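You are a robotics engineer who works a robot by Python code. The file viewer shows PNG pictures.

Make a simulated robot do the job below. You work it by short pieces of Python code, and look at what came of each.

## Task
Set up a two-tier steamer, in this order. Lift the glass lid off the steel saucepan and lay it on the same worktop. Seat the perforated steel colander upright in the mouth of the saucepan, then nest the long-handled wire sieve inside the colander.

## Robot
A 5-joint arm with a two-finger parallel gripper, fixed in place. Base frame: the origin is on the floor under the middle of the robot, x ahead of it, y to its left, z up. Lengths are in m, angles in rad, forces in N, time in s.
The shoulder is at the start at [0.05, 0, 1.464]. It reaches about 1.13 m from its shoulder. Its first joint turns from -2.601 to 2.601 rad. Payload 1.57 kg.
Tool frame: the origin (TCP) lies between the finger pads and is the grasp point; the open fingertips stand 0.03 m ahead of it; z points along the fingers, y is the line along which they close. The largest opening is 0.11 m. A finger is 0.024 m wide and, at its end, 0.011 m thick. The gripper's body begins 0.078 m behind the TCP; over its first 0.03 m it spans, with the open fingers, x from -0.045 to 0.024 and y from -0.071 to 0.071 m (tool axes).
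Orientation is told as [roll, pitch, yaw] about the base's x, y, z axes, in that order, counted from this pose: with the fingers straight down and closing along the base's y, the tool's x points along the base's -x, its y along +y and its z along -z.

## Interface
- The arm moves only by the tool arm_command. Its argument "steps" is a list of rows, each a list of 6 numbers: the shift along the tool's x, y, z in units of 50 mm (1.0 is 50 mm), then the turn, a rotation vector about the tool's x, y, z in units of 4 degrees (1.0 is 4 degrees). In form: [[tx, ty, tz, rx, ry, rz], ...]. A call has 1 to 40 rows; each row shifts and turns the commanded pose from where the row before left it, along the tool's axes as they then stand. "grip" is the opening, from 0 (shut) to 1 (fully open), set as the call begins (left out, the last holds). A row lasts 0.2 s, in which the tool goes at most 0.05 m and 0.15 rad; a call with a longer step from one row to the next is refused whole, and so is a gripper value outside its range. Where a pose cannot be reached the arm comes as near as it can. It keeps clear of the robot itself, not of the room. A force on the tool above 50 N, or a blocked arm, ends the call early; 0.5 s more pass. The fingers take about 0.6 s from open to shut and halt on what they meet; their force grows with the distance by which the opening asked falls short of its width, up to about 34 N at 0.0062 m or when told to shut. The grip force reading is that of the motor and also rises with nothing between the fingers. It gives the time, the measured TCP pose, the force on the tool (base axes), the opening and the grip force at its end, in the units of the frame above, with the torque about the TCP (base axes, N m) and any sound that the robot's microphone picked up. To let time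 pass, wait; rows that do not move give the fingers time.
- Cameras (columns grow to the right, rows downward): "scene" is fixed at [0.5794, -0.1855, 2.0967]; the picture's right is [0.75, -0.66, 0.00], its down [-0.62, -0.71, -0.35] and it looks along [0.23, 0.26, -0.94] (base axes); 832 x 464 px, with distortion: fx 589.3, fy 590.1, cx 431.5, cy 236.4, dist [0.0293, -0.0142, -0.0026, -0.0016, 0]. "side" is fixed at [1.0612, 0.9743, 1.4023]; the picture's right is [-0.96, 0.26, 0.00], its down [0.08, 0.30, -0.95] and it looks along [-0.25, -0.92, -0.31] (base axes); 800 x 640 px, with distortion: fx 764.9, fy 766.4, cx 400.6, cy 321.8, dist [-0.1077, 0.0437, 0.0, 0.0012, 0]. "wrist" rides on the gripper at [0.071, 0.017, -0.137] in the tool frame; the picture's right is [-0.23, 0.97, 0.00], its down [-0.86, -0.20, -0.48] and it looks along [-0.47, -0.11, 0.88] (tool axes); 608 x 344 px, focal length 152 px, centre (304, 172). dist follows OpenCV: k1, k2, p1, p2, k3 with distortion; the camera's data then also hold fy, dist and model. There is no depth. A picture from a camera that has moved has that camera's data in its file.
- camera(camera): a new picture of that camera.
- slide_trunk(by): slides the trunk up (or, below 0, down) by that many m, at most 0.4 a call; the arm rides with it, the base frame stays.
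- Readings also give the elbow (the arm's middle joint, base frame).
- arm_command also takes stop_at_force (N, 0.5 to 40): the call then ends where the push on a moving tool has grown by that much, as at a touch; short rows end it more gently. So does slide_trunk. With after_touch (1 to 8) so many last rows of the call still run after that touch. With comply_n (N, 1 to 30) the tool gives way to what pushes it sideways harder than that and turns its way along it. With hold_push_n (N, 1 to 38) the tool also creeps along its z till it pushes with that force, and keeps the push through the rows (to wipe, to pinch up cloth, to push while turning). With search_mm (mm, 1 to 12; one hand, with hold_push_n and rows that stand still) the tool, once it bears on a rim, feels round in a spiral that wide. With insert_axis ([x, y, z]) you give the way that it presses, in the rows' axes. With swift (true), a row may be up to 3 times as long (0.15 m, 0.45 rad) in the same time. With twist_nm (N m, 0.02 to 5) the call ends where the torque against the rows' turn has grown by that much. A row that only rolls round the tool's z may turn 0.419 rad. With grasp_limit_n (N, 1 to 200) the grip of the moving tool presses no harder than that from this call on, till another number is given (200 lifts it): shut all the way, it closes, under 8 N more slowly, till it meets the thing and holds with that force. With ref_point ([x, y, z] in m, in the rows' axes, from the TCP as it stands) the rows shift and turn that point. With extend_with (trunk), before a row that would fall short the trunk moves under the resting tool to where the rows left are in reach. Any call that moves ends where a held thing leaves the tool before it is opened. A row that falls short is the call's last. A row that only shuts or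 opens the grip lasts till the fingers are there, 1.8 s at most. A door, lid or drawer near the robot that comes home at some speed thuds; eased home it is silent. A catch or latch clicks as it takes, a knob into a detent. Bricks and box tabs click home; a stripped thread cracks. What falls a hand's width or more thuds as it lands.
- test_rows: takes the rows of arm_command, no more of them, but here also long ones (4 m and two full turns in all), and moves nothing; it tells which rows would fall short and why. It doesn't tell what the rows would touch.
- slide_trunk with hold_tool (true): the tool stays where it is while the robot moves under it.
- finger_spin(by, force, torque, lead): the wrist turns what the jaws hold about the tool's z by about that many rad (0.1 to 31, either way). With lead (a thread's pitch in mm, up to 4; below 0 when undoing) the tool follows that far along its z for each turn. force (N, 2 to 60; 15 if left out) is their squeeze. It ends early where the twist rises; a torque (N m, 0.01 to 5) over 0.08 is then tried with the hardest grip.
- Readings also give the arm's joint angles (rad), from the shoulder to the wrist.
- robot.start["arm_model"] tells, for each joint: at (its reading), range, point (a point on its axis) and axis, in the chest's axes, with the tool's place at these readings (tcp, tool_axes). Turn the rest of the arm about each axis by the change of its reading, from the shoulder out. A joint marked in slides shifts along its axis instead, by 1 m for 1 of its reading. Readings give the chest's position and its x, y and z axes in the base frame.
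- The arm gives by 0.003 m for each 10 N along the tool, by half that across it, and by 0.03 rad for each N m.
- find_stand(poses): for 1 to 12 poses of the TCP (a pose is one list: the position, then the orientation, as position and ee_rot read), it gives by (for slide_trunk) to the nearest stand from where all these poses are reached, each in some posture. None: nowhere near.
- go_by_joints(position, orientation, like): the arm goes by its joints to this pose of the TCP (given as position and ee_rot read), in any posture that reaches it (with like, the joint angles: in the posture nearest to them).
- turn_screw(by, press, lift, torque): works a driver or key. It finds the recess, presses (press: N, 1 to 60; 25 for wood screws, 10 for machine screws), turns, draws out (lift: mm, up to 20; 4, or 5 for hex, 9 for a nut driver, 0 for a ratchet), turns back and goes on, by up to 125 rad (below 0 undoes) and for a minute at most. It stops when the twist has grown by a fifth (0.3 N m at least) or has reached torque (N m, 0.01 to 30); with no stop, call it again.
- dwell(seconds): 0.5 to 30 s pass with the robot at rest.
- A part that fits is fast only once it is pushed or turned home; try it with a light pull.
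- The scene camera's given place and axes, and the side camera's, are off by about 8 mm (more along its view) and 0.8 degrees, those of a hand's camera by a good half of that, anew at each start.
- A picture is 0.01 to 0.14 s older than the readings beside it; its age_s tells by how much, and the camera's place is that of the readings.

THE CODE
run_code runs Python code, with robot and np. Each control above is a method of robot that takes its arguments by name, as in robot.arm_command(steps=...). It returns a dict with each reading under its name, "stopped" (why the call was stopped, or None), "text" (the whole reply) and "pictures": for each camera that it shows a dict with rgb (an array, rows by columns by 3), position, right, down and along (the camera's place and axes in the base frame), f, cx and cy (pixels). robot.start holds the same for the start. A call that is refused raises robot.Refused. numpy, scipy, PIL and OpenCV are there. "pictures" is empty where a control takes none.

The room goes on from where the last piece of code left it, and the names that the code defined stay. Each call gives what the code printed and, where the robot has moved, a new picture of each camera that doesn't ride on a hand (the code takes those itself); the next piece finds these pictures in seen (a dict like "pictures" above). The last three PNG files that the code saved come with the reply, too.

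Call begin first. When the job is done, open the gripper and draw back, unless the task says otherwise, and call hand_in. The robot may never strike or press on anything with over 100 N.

Request:
begin()

```text
The code runs in /workdir/runs/start0.
t: 0.0
position: [0.5241, -0.4174, 1.2255]
ee_rot: [-0.002, 0.0, 0.001]
contact_force: [0.3, 0.8, 0.3]
ft_torque: [0.0, 0.0, 0.01]
opening: 0.1098
grip_force: 0.1
joint angles: [0.723, 0.0, 0.0, 0.112, 0.0, -1.571, -0.723]
elbow: [0.449, -0.3509, 1.4619]
trunk travel left (down, up): [-0.959, 0.011]
chest position: [-0.0013, -0.0, 1.4635]
chest axes: [[1.0, -0.0002, 0.0], [0.0002, 1.0, 0.0], [0.0, 0.0, 1.0]]
at 0 s; pictures: scene, side
```

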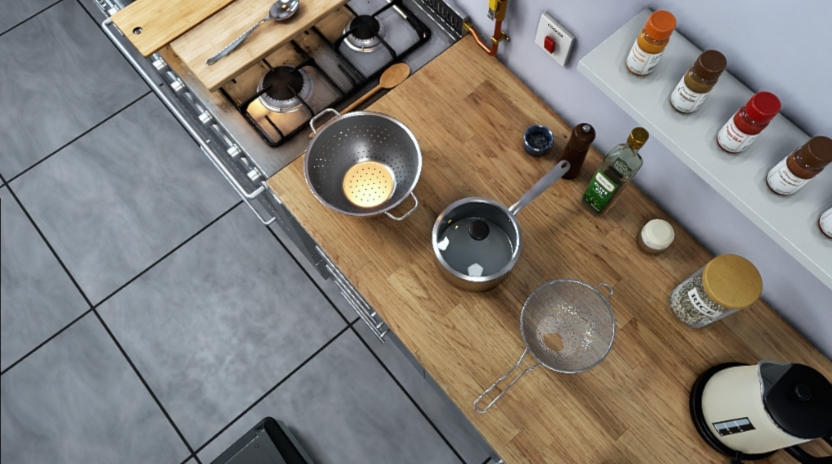

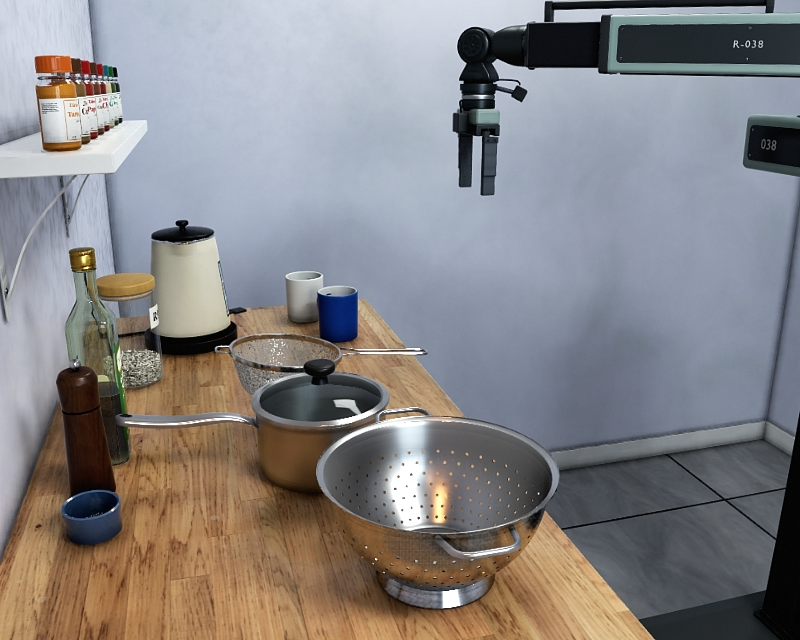

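```python
import pprint
s=robot.start
for k,v in s.items():
    if k!='pictures':
        print(k, ':', v)
for n,p in s['pictures'].items():
    print(n,{k:v for k,v in p.items() if k!='rgb'})
r=robot.camera(camera='wrist')
print(r['text'])
from PIL import Image
p=r['pictures']['wrist']
print({k:v for k,v in p.items() if k!='rgb'})
Image.fromarray(p['rgb']).resize((1216,688),Image.LANCZOS).save('w.png')
Image.fromarray(s['pictures']['scene']['rgb']).crop((270,80,670,430)).resize((1600,1400),Image.LANCZOS).save('sc.png')
Image.fromarray(s['pictures']['side']['rgb']).crop((80,300,600,640)).resize((1560,1020),Image.LANCZOS).save('si.png')
```

```text
stopped : None
text : t: 0.0
position: [0.5241, -0.4174, 1.2255]
ee_rot: [-0.002, 0.0, 0.001]
contact_force: [0.3, 0.8, 0.3]
ft_torque: [0.0, 0.0, 0.01]
opening: 0.1098
grip_force: 0.1
joint angles: [0.723, 0.0, 0.0, 0.112, 0.0, -1.571, -0.723]
elbow: [0.449, -0.3509, 1.4619]
trunk travel left (down, up): [-0.959, 0.011]
chest position: [-0.0013, -0.0, 1.4635]
chest axes: [[1.0, -0.0002, 0.0], [0.0002, 1.0, 0.0], [0.0, 0.0, 1.0]]
t : 0.0
position : [0.5241, -0.4174, 1.2255]
ee_rot : [-0.002, 0.0, 0.001]
contact_force : [0.3, 0.8, 0.3]
ft_torque : [0.0, 0.0, 0.01]
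opening : 0.1098
grip_force : 0.1
joint angles : [0.723, 0.0, 0.0, 0.112, 0.0, -1.571, -0.723]
elbow : [0.449, -0.3509, 1.4619]
trunk travel left (down, up) : [-0.959, 0.011]
chest position : [-0.0013, -0.0, 1.4635]
chest axes : [[1.0, -0.0002, 0.0], [0.0002, 1.0, 0.0], [0.0, 0.0, 1.0]]
arm_model : {'at': [0.72292, 0.00017, 0.0, 0.11188, 0.0, -1.5708, -0.72274], 'range': [[-2.56563, 2.56563], [0.0, 0.0], [0.0, 0.0], [0.0, 0.38397], [-2.86234, 2.86234], [-2.00713, 2.00713], [-3.00197, 3.00197]], 'point': [[0.05, 0.0, -0.1098], [0.05, 0.0, 0.0002], [0.3499, -0.2646, 0.0002], [0.4487, -0.3518, 0.0002], [0.4487, -0.3518, 0.0002], [0.5237, -0.418, 0.0002], [0.5237, -0.418, -0.0648]], 'axis': [[0.0, 0.0, -1.0], [0.0, 0.0, 0.0], [0.0, 0.0, 0.0], [0.7498, -0.6616, 0.0], [0.7498, -0.6616, 0.0], [-0.6616, -0.7498, 0.0], [0.0, 0.0, -1.0]], 'slides': [False, False, False, True, False, False, False], 'tcp': [0.5237, -0.418, -0.2378], 'tool_axes': [[-1.0, 0.0002, 0.0], [0.0002, 1.0, 0.0], [0.0, 0.0, -1.0]]}
scene {'position': array([ 0.5794, -0.1855,  2.0967]), 'right': array([ 0.754 , -0.6569,  0.    ]), 'down': array([-0.6163, -0.7074, -0.346 ]), 'along': array([ 0.2273,  0.2609, -0.9382]), 'f': 589.3, 'cx': 431.5, 'cy': 236.4, 'fy': 590.1, 'dist': array([ 0.0293, -0.0142, -0.0026, -0.0016,  0.    ]), 'model': 'radial', 'age_s': 0.066}
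wrist {'position': array([ 0.4518, -0.4016,  1.3605]), 'right': array([0.2276, 0.9738, 0.0012]), 'down': array([ 0.8544, -0.2004,  0.4795]), 'along': array([ 0.4672, -0.1081, -0.8775]), 'f': 152.0, 'cx': 304.0, 'cy': 172.0, 'age_s': 0.089}
side {'position': array([1.0612, 0.9743, 1.4023]), 'right': array([-0.9648,  0.263 ,  0.    ]), 'down': array([ 0.0814,  0.2986, -0.9509]), 'along': array([-0.2501, -0.9174, -0.3095]), 'f': 764.9, 'cx': 400.6, 'cy': 321.8, 'fy': 766.4, 'dist': array([-0.1077,  0.0437,  0.    ,  0.0012,  0.    ]), 'model': 'radial', 'age_s': 0.075}
taken
{'position': array([ 0.4518, -0.4016,  1.3605]), 'right': array([0.2276, 0.9738, 0.0012]), 'down': array([ 0.8544, -0.2004,  0.4795]), 'along': array([ 0.4672, -0.1081, -0.8775]), 'f': 152.0, 'cx': 304.0, 'cy': 172.0, 'age_s': 0.089}
at 0 s; pictures: w.png, sc.png, si.png
```

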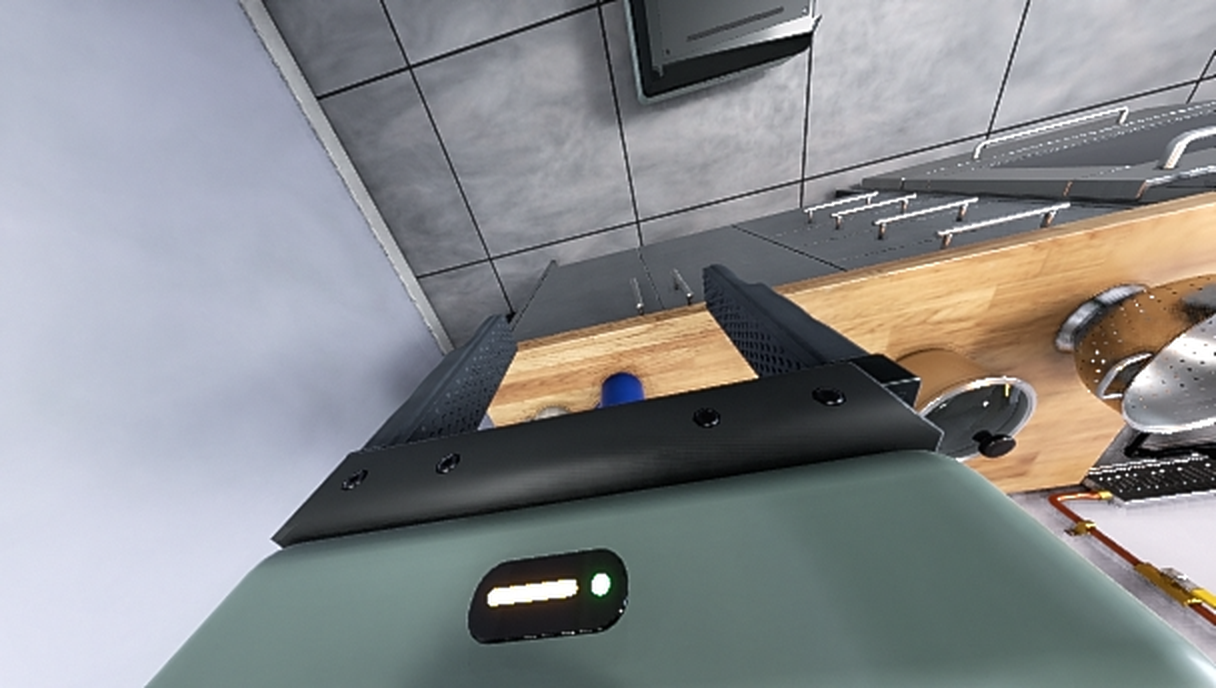

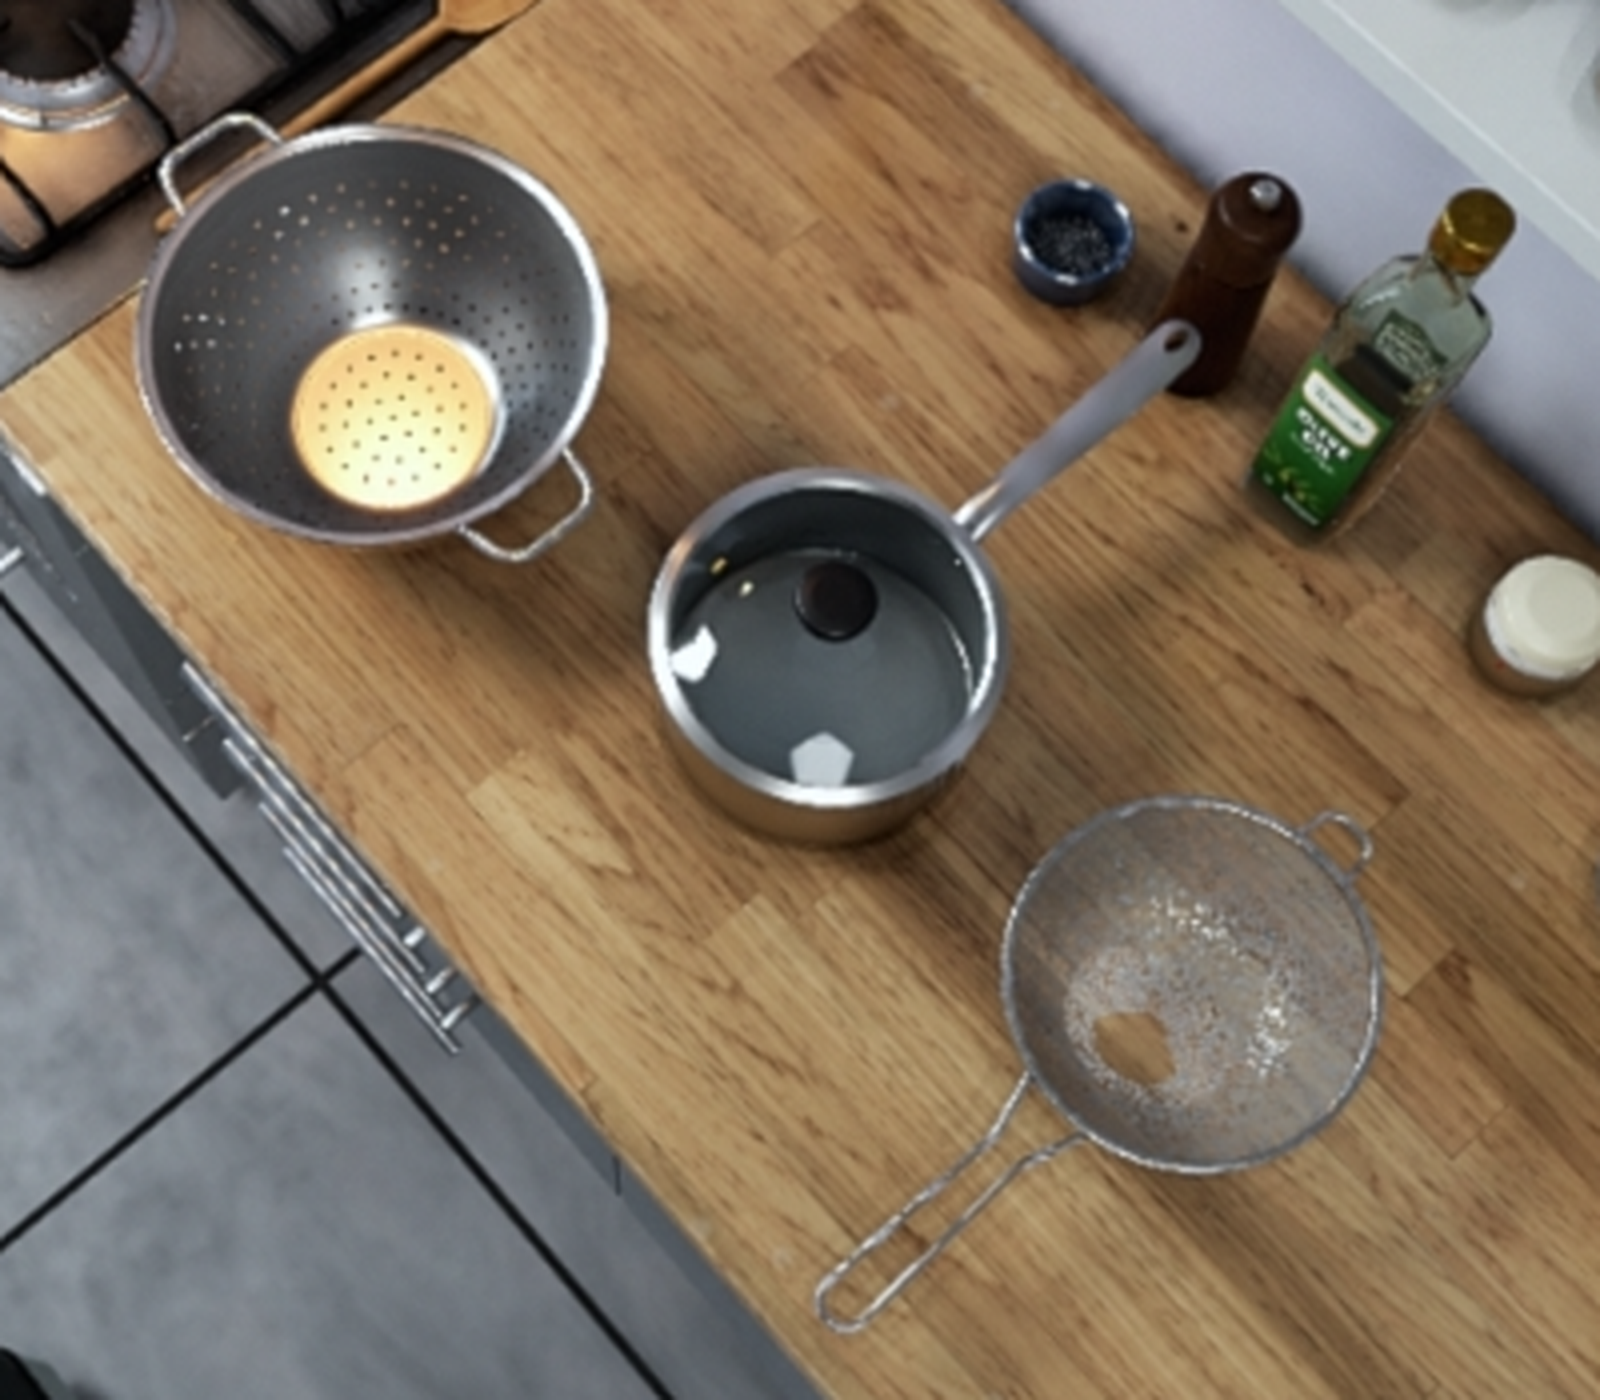

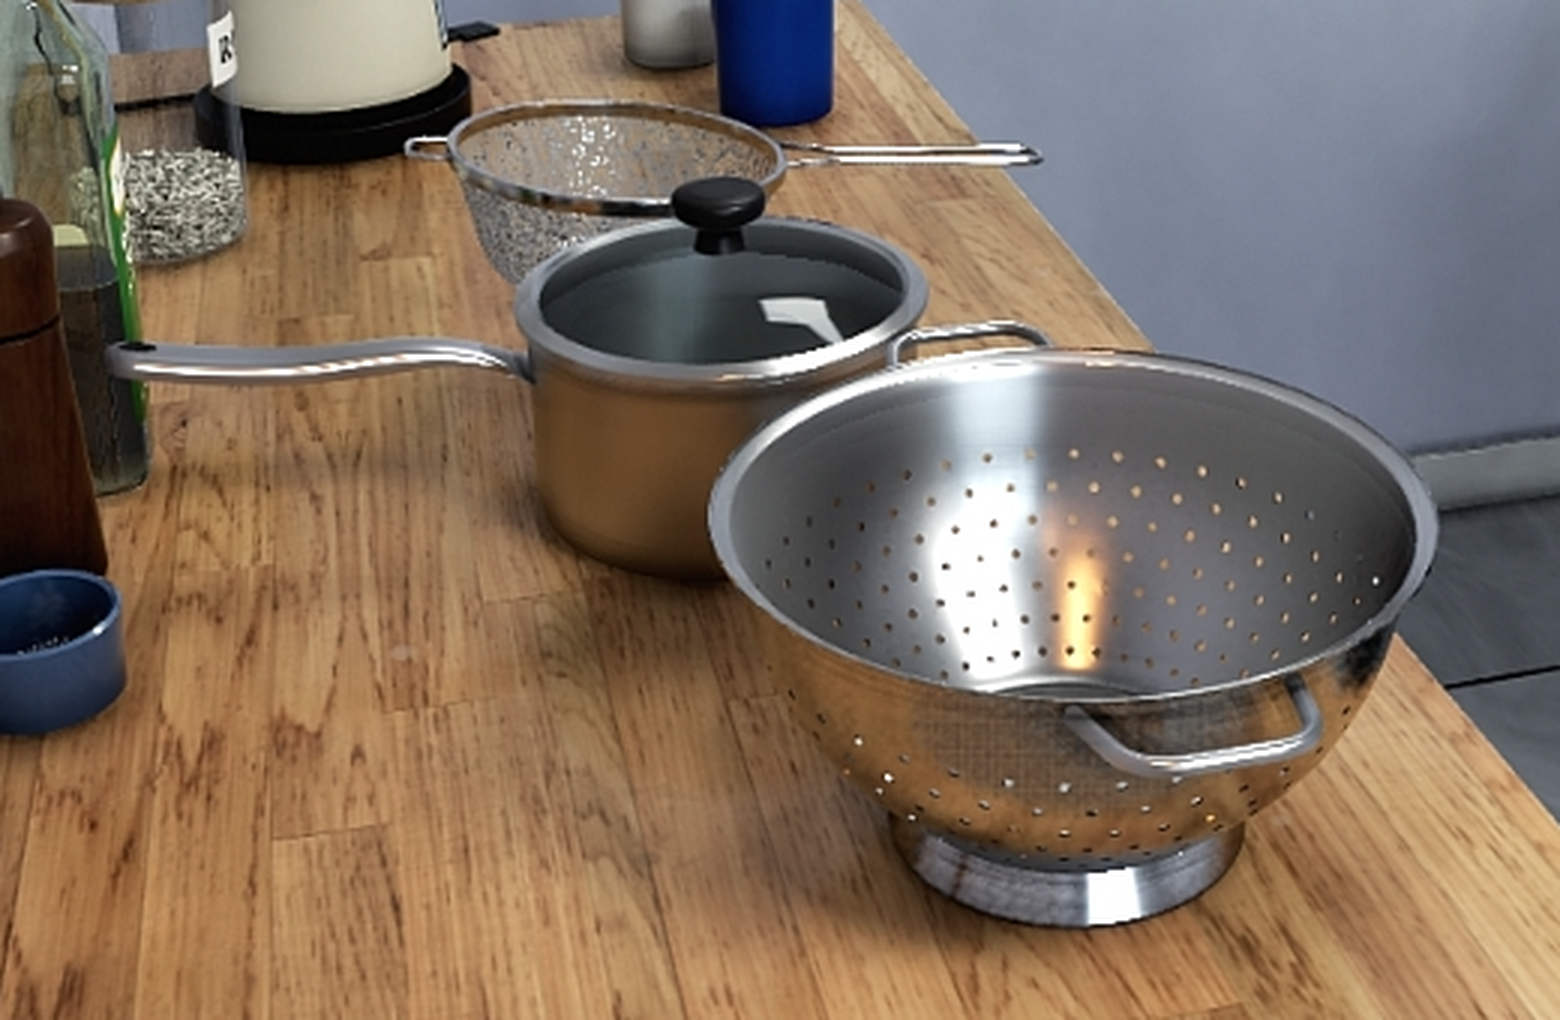

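```python
import cv2
from scipy.spatial.transform import Rotation as Rot
from scipy.optimize import least_squares
from PIL import Image, ImageDraw
S0=robot.start['pictures']
def K(p): return np.array([[p['f'],0,p['cx']],[0,p.get('fy',p['f']),p['cy']],[0,0,1.]])
def D(p): return np.array(p.get('dist',np.zeros(5)),float)
def Rm(p):
    R=np.array([p['right'],p['down'],p['along']],float)
    u,s,vt=np.linalg.svd(R); return u@vt
def ray(p,uv):
    n=cv2.undistortPoints(np.array(uv,float).reshape(-1,1,2),K(p),D(p)).reshape(-1,2)
    d=np.c_[n,np.ones(len(n))]@Rm(p)
    d/=np.linalg.norm(d,axis=1)[:,None]
    return d if len(d)>1 else d[0]
def proj(p,X):
    X=np.array(X,float).reshape(-1,3)
    c=(X-p['position'])@Rm(p).T
    uv,_=cv2.projectPoints(c,np.zeros(3),np.zeros(3),K(p),D(p))
    return uv.reshape(-1,2)
def onz(p,uv,z):
    d=ray(p,uv); o=np.array(p['position'])
    if d.ndim==1: return o+d*(z-o[2])/d[2]
    return o+d*((z-o[2])/d[:,2])[:,None]
def tri(*obs):
    A=np.zeros((3,3));b=np.zeros(3)
    for p,uv in obs:
        d=ray(p,uv);M=np.eye(3)-np.outer(d,d);A+=M;b+=M@p['position']
    X=np.linalg.solve(A,b)
    e=[np.linalg.norm(np.cross(X-p['position'],ray(p,uv))) for p,uv in obs]
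    return X,e
np.set_printoptions(precision=4,suppress=True)
sc=lambda x,y:(270+(x+.5)/4-.5,80+(y+.5)/4-.5)
si=lambda x,y:(80+(x+.5)/3-.5,300+(y+.5)/3-.5)
A,B=S0['scene'],S0['side']
pts={'knob':(sc(838,596),si(718,192)),
'panhandle hole':(sc(1176,340),si(136,347)),
'sieve tip':(sc(828,1322),si(1042,155)),
'sieve hook':(sc(1360,826),si(407,148)),
'col handle far(+y)':(sc(195,135),si(1240,762)),
'col handle near(-y)':(sc(556,528),si(968,331)),
'mill top':(sc(1264,190),(75,365)),
'oil cap':(sc(1479,218),(81,250)),
}
for k,(a,b) in pts.items(): print(k,tri((A,a),(B,b)))
```

```text
knob (array([0.9171, 0.0584, 1.0447]), [np.float64(0.0037242427898257335), np.float64(0.00372424278982566)])
panhandle hole (array([1.1625, 0.059 , 0.999 ]), [np.float64(0.005702218924823965), np.float64(0.005702218924824258)])
sieve tip (array([ 0.6961, -0.184 ,  0.9546]), [np.float64(0.003017350640288331), np.float64(0.0030173506402885676)])
sieve hook (array([ 1.0438, -0.1828,  0.9913]), [np.float64(0.00367499822537209), np.float64(0.003674998225371756)])
col handle far(+y) (array([0.8428, 0.4741, 1.0235]), [np.float64(0.002149916311549479), np.float64(0.0021499163115496498)])
col handle near(-y) (array([0.8409, 0.1807, 1.0249]), [np.float64(0.0017873579679699993), np.float64(0.0017873579679701756)])
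mill top (array([1.2122, 0.0716, 1.0759]), [np.float64(0.004409466703345223), np.float64(0.004409466703344988)])
oil cap (array([ 1.2024, -0.0287,  1.192 ]), [np.float64(0.005485312027814029), np.float64(0.005485312027814033)])
at 0 s; pictures: none, as the robot has not moved
```

```python
def circ(c,r,n=720,tilt=(0,0)):
    t=np.linspace(0,2*np.pi,n,endpoint=False)
    P=np.c_[r*np.cos(t),r*np.sin(t),0*t]
    return Rot.from_rotvec([tilt[0],tilt[1],0]).apply(P)+np.array(c)
def fitc(obs,x0,tilt=False,zfix=None):
    def f(x):
        out=[]
        tl=x[4:6] if tilt else (0,0)
        c=np.array(x[:3]); 
        if zfix is not None: c[2]=zfix
        P=circ(c,x[3],360,tl)
        for p,uv in obs:
            q=proj(p,P); q2=np.roll(q,-1,0)
            for u in uv:
                d=q2-q; t=np.clip(((u-q)*d).sum(1)/(d*d).sum(1),0,1)
                e=u-(q+t[:,None]*d); n=np.linalg.norm(e,axis=1); i=n.argmin()
                out.append(n[i]*np.sign(d[i,0]*e[i,1]-d[i,1]*e[i,0]))
        return np.array(out)
    x0=list(x0)+([0,0] if tilt else [])
    r=least_squares(f,x0,x_scale=0.01)
    return r.x,np.sqrt((r.fun**2).mean())
colA=np.array([sc(*p) for p in [(140,335),(175,228),(260,152),(375,125),(480,150),(570,228),(607,325),(575,440),(480,522),(370,546),(250,515),(170,435)]])
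colB=np.array([si(*p) for p in [(708,520),(760,432),(880,370),(1060,350),(1200,362),(1350,420),(1440,520),(1400,620),(1290,680),(1100,705),(900,685),(770,615)]])
panA=np.array([sc(*p) for p in [(648,635),(690,525),(820,467),(950,510),(1010,635),(960,755),(830,805),(700,760)]])
panB=np.array([si(*p) for p in [(515,305),(570,245),(730,215),(880,245),(930,300),(870,355),(720,378),(560,350)]])
sieA=np.array([sc(*p) for p in [(1002,965),(1050,855),(1180,796),(1320,850),(1385,990),(1330,1120),(1210,1173),(1080,1135)]])
sieB=np.array([si(*p) for p in [(447,152),(500,112),(610,99),(740,120),(790,163),(600,203),(500,190)]])
print('col',fitc([(A,colA),(B,colB)],[.84,.33,1.02,.11]))
print('pan',fitc([(A,panA),(B,panB)],[.917,.058,1.0,.09]))
print('sie',fitc([(A,sieA),(B,sieB)],[.93,-.18,.98,.09],tilt=True))
footB=np.array([si(*p) for p in [(893,850),(930,890),(1000,917),(1080,927),(1170,915),(1225,885),(1245,848)]])
for z in (0.89,0.9,0.91,0.92):
    print(z,'foot',fitc([(B,footB)],[.84,.33,z,.06],zfix=z))
for z in (0.9,0.91):
    print('edge scene',onz(A,[(267,180),(380,320),(503,462)],z),'side',onz(B,[(366,298),(465,415),(560,528),(640,628)],z))
    print('back scene',onz(A,[(470,35),(600,152),(700,240)],z),'side',onz(B,[(0,562),(55,385)],z))
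```

```text
col (array([0.844 , 0.324 , 1.0254, 0.1204]), np.float64(1.6609994931450616))
pan (array([0.9162, 0.0578, 0.9988, 0.0901]), np.float64(1.8482687900051535))
sie (array([ 0.9313, -0.1825,  0.9809,  0.0907,  0.0254, -0.0679]), np.float64(1.550120485246167))
0.89 foot (array([0.8396, 0.3063, 0.8706, 0.0675]), np.float64(0.778093411801469))
0.9 foot (array([0.8439, 0.3193, 1.0182, 0.0662]), np.float64(0.7780934118965234))
0.91 foot (array([0.8482, 0.3324, 0.9196, 0.0648]), np.float64(0.7780934117926794))
0.92 foot (array([0.8526, 0.3454, 0.92  , 0.0635]), np.float64(0.7780934121200546))
edge scene [[ 0.6802  0.4895  0.9   ]
 [ 0.6693  0.0788  0.9   ]
 [ 0.6726 -0.285   0.9   ]] side [[ 0.6863 -0.7097  0.9   ]
 [ 0.6815 -0.0398  0.9   ]
 [ 0.6801  0.2843  0.9   ]
 [ 0.6832  0.4638  0.9   ]]
back scene [[ 1.2874  0.4824  0.9   ]
 [ 1.2931  0.049   0.9   ]
 [ 1.2991 -0.2391  0.9   ]] side [[ 1.3061  0.1927  0.9   ]
 [ 1.323  -0.3324  0.9   ]]
edge scene [[ 0.6794  0.4839  0.91  ]
 [ 0.6685  0.0766  0.91  ]
 [ 0.6718 -0.2842  0.91  ]] side [[ 0.6938 -0.6762  0.91  ]
 [ 0.6891 -0.0196  0.91  ]
 [ 0.6877  0.2981  0.91  ]
 [ 0.6907  0.4739  0.91  ]]
back scene [[ 1.2815  0.4768  0.91  ]
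 [ 1.2872  0.047   0.91  ]
 [ 1.2931 -0.2386  0.91  ]] side [[ 1.3013  0.2083  0.91  ]
 [ 1.3178 -0.3064  0.91  ]]
at 0 s; pictures: none, as the robot has not moved
```

```python
R0=np.diag([-1.,1,-1])
def Rof(rpy): return Rot.from_euler('xyz',rpy).as_matrix()@R0
def rpyof(R): return Rot.from_matrix(R@R0.T).as_euler('xyz')
last=robot.start
def pose(): return np.array(last['position']),Rof(last['ee_rot'])
def mkrows(p0,Ra,p1,Rb,step=0.02,astep=0.08,n=None):
    p0=np.array(p0,float);p1=np.array(p1,float)
    rv=Rot.from_matrix(Ra.T@Rb).as_rotvec()
    if n is None: n=int(max(1,np.ceil(np.linalg.norm(p1-p0)/step),np.ceil(np.linalg.norm(rv)/astep)))
    rows=[];R=Ra.copy()
    for i in range(n):
        rows.append(list(R.T@((p1-p0)/n)/0.05)+list(rv/n/np.radians(4)))
        R=R@Rot.from_rotvec(rv/n).as_matrix()
    return [[float(v) for v in r] for r in rows]
def show(r):
    print('t',r['t'],'pos',r['position'],'rot',r['ee_rot'],'F',r['contact_force'],'T',r['ft_torque'],'open',r['opening'],'gf',r['grip_force'],'stopped',r['stopped'],'trunk',r.get('trunk travel left (down, up)'),'q',r['joint angles'])
    known=('t:','position','ee_rot','contact_force','ft_torque','opening','grip_force','joint angles','elbow','trunk travel','chest')
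    for l in r['text'].split('\n'):
        if not l.startswith(known): print('   >',l)
def cmd(rows,**kw):
    global last
    last=robot.arm_command(steps=rows,**kw); show(last); return last
def move(p=None,rpy=None,step=0.02,astep=0.08,n=None,R=None,**kw):
    p0,Ra=pose()
    Rb=R if R is not None else (Ra if rpy is None else Rof(rpy))
    return cmd(mkrows(p0,Ra,p0 if p is None else p,Rb,step,astep,n),**kw)
def trunk(by,**kw):
    global last
    last=robot.slide_trunk(by=float(by),**kw); show(last); return last
def dwell(s=0.6):
    global last
    last=robot.dwell(seconds=s); show(last); return last
def cam(n): return robot.camera(camera=n)['pictures'][n]
def save(p,name,box=None,k=2,marks=None):
    im=Image.fromarray(p['rgb'])
    if box is None: box=(0,0,im.width,im.height)
    im=im.crop(box); im=im.resize((int(im.width*k),int(im.height*k)),Image.LANCZOS)
    if marks is not None:
        d=ImageDraw.Draw(im)
        for X,c in marks:
            for u,v in proj(p,X):
                x=(u-box[0]+.5)*k-.5;y=(v-box[1]+.5)*k-.5
                d.ellipse([x-1.2,y-1.2,x+1.2,y+1.2],fill=c)
    im.save(name)
print('blue mug',onz(B,[(338,341),(319,336),(358,336)],0.9),'white',onz(B,(305,323),0.9),'kettle',onz(B,[(190,355),(237,340)],0.9))
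print('kettle scene',onz(A,[(690,405),(720,365),(720,455)],0.91),'rice',onz(A,[(672,302),(695,327)],0.9))
p0,Ra=pose()
for tgt in ([0.8,-0.33,1.2255],[0.524,-0.417,1.19],[0.524,-0.417,1.1]):
    print(tgt,robot.test_rows(steps=mkrows(p0,Ra,tgt,Ra))['text'])
print(robot.find_stand(poses=[[0.917,0.058,1.03,0,0,0]])['text'])
```

```text
blue mug [[ 0.8065 -0.4293  0.9   ]
 [ 0.8378 -0.4689  0.9   ]
 [ 0.7621 -0.4484  0.9   ]] white [ 0.8526 -0.5599  0.9   ] kettle [[ 1.0921 -0.4242  0.9   ]
 [ 0.9998 -0.4876  0.9   ]]
kettle scene [[ 1.0157 -0.4466  0.91  ]
 [ 1.1191 -0.4355  0.91  ]
 [ 0.9882 -0.5424  0.91  ]] rice [[ 1.15   -0.2901  0.9   ]
 [ 1.1454 -0.3553  0.9   ]]
[0.8, -0.33, 1.2255] every row is in reach
[0.524, -0.417, 1.19] would fall short: row 1, 2 (row 1: the arm can't take that pose from this posture; short by 0.017 m and 0.0 rad; no clear posture reaches the last pose from here; with extend_with the robot looks for a place from which the rows are in reach)
[0.524, -0.417, 1.1] would fall short: row 1, 2, 3, 4, 5, 6, 7 (row 1: the arm can't take that pose from this posture; short by 0.018 m and 0.0 rad; no clear posture reaches the last pose from here; with extend_with the robot looks for a place from which the rows are in reach)
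by: None
at 0 s; pictures: scene, side
```

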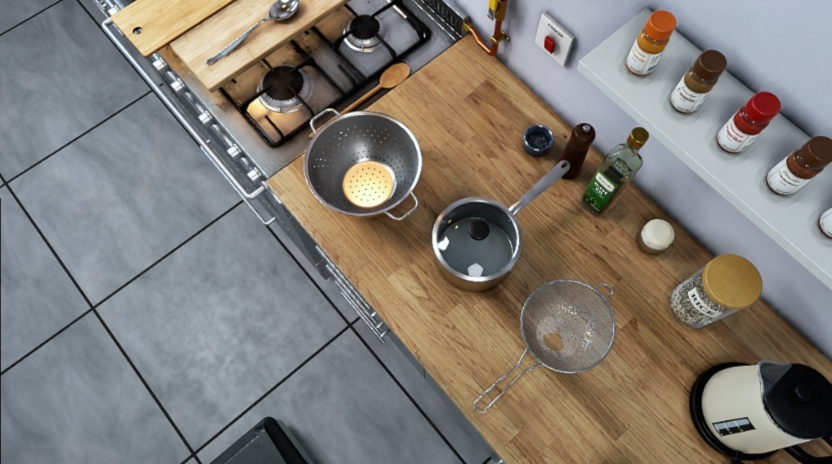

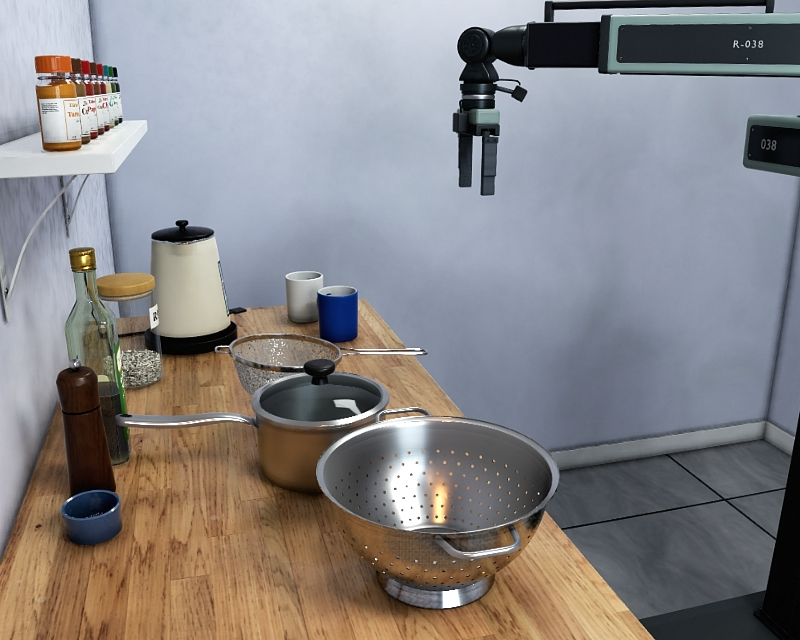

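```python
move([0.88,-0.30,1.2255],[0,0,0],step=0.03)
W1=cam('wrist'); save(W1,'w.png',k=2.5)
print({k:v for k,v in W1.items() if k!='rgb'})
p0,Ra=pose()
print(robot.test_rows(steps=mkrows(p0,Ra,[0.917,0.058,p0[2]],Ra))['text'])
```

```text
t 3.1 pos [0.8779, -0.3009, 1.226] rot [0.0, 0.002, -0.002] F [0.1, 0.3, -0.1] T [-0.01, -0.01, -0.04] open 0.1098 gf 0.1 stopped None trunk [-0.959, 0.011] q [0.347, 0.0, 0.0, 0.361, -0.002, -1.573, -0.347]
   > joints allow a turn about the tool's z of: [3.316, -2.618]
{'position': array([ 0.807 , -0.2835,  1.3613]), 'right': array([ 0.227 ,  0.9739, -0.0007]), 'down': array([ 0.8563, -0.1992,  0.4764]), 'along': array([ 0.4639, -0.1088, -0.8792]), 'f': 152.0, 'cx': 304.0, 'cy': 172.0, 'age_s': 0.095}
every row is in reach
at 3 s; pictures: scene, side, w.png
```

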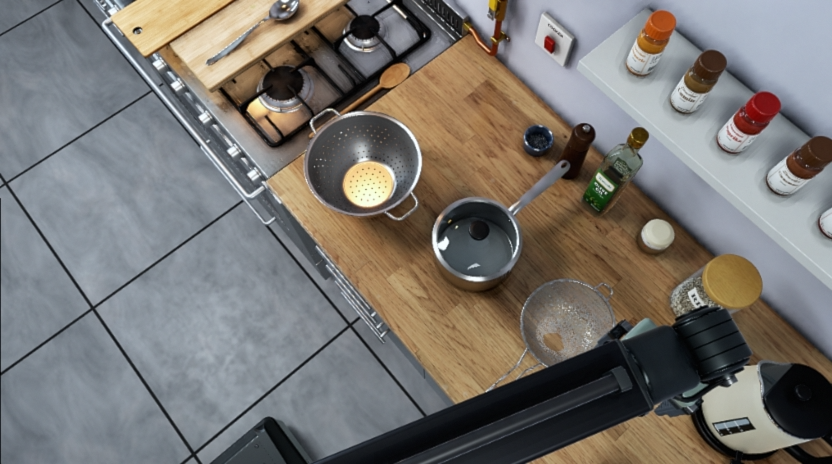

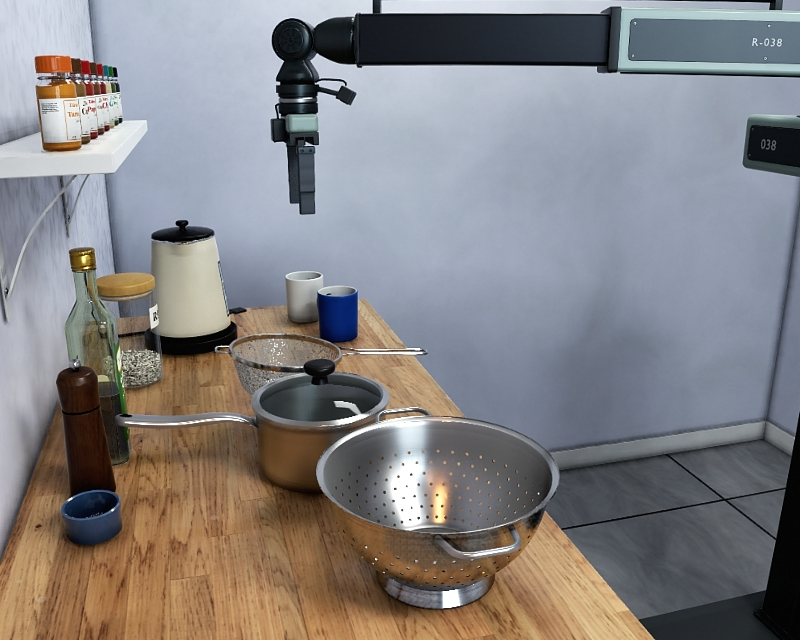

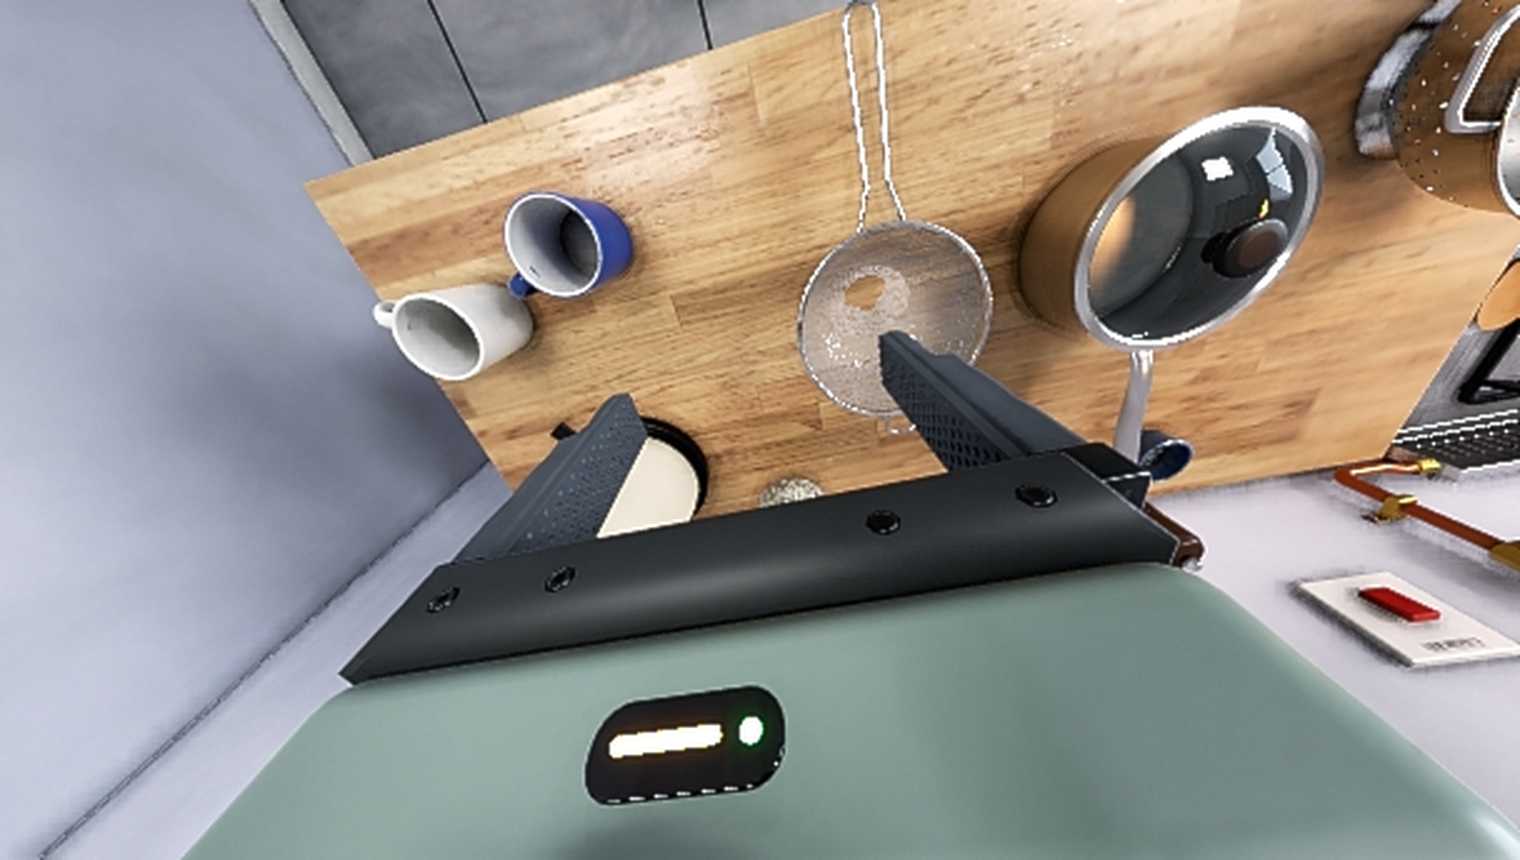

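```python
LOG=[]
def snap(tag):
    d={'tag':tag,'pose':pose(),'open':last['opening']}
    for n in ('wrist','scene','side'): d[n]=cam(n)
    LOG.append(d); return d
d1=snap('over lid spot')
w=lambda x,y,k=2.5:((x+.5)/k-.5,(y+.5)/k-.5)
print('mug base',onz(W1,[w(633,240),w(620,215),w(622,268)],0.9),'mug rim',onz(W1,[w(603,250),w(504,235),w(548,192),w(565,297)],0.995))
print('edge',onz(W1,[w(305,184),w(600,85),w(830,8)],0.9))
move([0.917,0.058,1.2255],[0,0,0],step=0.03)
trunk(-0.08)
d2=snap('over pan'); save(d2['wrist'],'w2.png',k=2.5)
```

```text
mug base [[ 0.7896 -0.4222  0.9   ]
 [ 0.7643 -0.4265  0.9   ]
 [ 0.8131 -0.445   0.9   ]] mug rim [[ 0.7945 -0.4221  0.995 ]
 [ 0.7644 -0.4999  0.995 ]
 [ 0.7444 -0.4479  0.995 ]
 [ 0.8229 -0.4726  0.995 ]]
edge [[ 0.6655 -0.7292  0.9   ]
 [ 0.6624 -0.4028  0.9   ]
 [ 0.6606 -0.1885  0.9   ]]
t 6.3 pos [0.9184, 0.0605, 1.226] rot [-0.003, 0.0, 0.0] F [-0.5, -1.1, 0.2] T [0.03, -0.01, -0.01] open 0.1098 gf 0.0 stopped None trunk [-0.959, 0.011] q [-0.07, 0.0, 0.0, 0.351, -0.002, -1.571, 0.07]
   > joints allow a turn about the tool's z of: [2.793, -2.967]
t 7.8 pos [0.9194, 0.0595, 1.1466] rot [-0.001, 0.0, 0.0] F [0.7, 0.0, 0.5] T [0.0, 0.01, -0.01] open 0.1098 gf 0.0 stopped None trunk [-0.879, 0.091] q [-0.068, 0.0, 0.0, 0.351, 0.0, -1.571, 0.07]
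at 8 s; pictures: scene, side, w2.png
```

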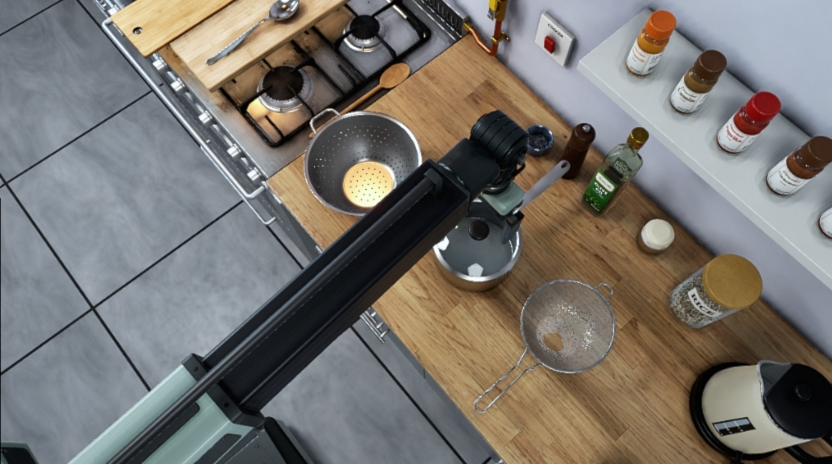

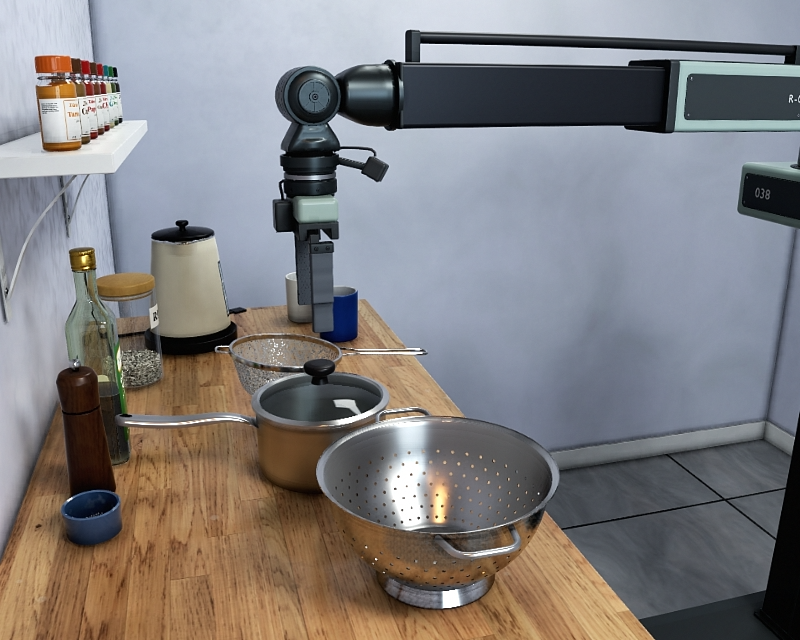

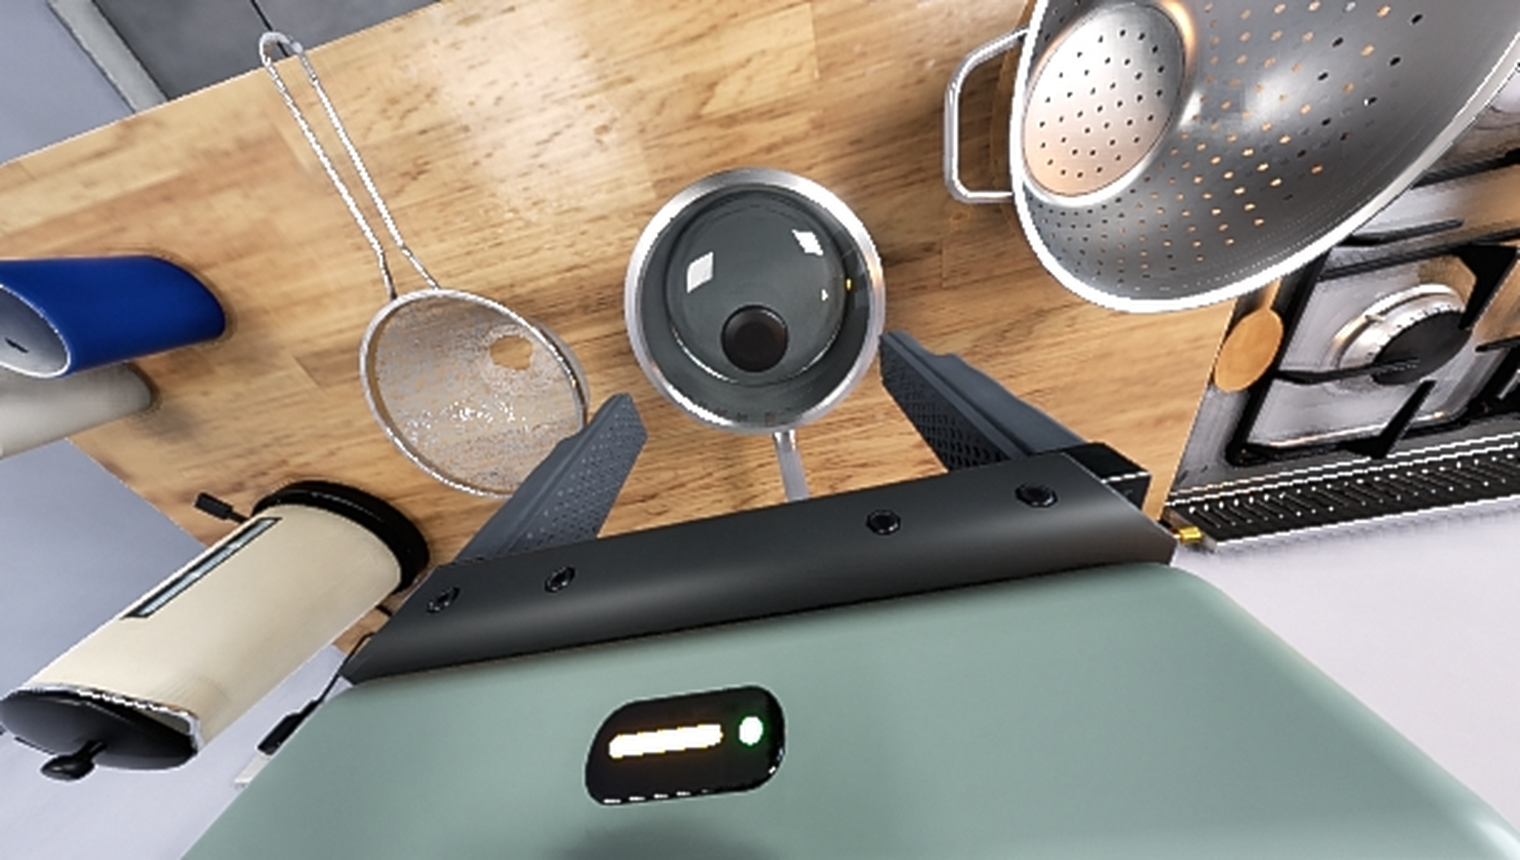

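```python
move([0.917,0.058,1.1466],[0,0,1.4],astep=0.14); dwell(0.5)
d3=snap('over pan yaw+'); save(d3['wrist'],'w3.png',k=2.5)
move([0.917,0.058,1.1466],[0,0,-1.4],astep=0.14); dwell(0.5)
d4=snap('over pan yaw-'); save(d4['wrist'],'w4.png',k=2.5)
save(d4['side'],'s4.png',box=(200,40,480,420),k=3.5)
```

```text
t 10.4 pos [0.9173, 0.0586, 1.1472] rot [-0.005, 0.001, 1.406] F [0.0, 0.0, -0.5] T [-0.01, -0.01, -0.03] open 0.1098 gf 0.1 stopped None trunk [-0.879, 0.091] q [-0.068, 0.0, 0.0, 0.347, 0.0, -1.566, -1.339]
   > joints allow a turn about the tool's z of: [4.189, -1.571]
t 10.9 pos [0.9174, 0.0585, 1.1471] rot [-0.005, -0.001, 1.403] F [0.5, 0.2, -0.2] T [0.0, -0.01, -0.01] open 0.1098 gf 0.1 stopped None trunk [-0.879, 0.091] q [-0.068, 0.0, 0.0, 0.347, -0.002, -1.566, -1.337]
   > mean force: [0.1, -0.27, 0.32]
t 15.4 pos [0.9169, 0.0588, 1.1471] rot [-0.008, 0.001, -1.41] F [0.0, -0.4, 0.3] T [0.01, 0.03, 0.01] open 0.1098 gf 0.1 stopped None trunk [-0.879, 0.091] q [-0.068, 0.0, 0.0, 0.349, 0.0, -1.578, 1.475]
   > joints allow a turn about the tool's z of: [1.396, -4.363]
t 15.9 pos [0.917, 0.0587, 1.1471] rot [-0.005, 0.002, -1.405] F [0.2, 0.0, 0.0] T [-0.01, 0.02, -0.01] open 0.1098 gf 0.2 stopped None trunk [-0.879, 0.091] q [-0.066, 0.0, 0.0, 0.349, 0.0, -1.576, 1.471]
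   > mean force: [0.22, -0.05, -0.4]
at 16 s; pictures: scene, side, w3.png, w4.png, s4.png
```

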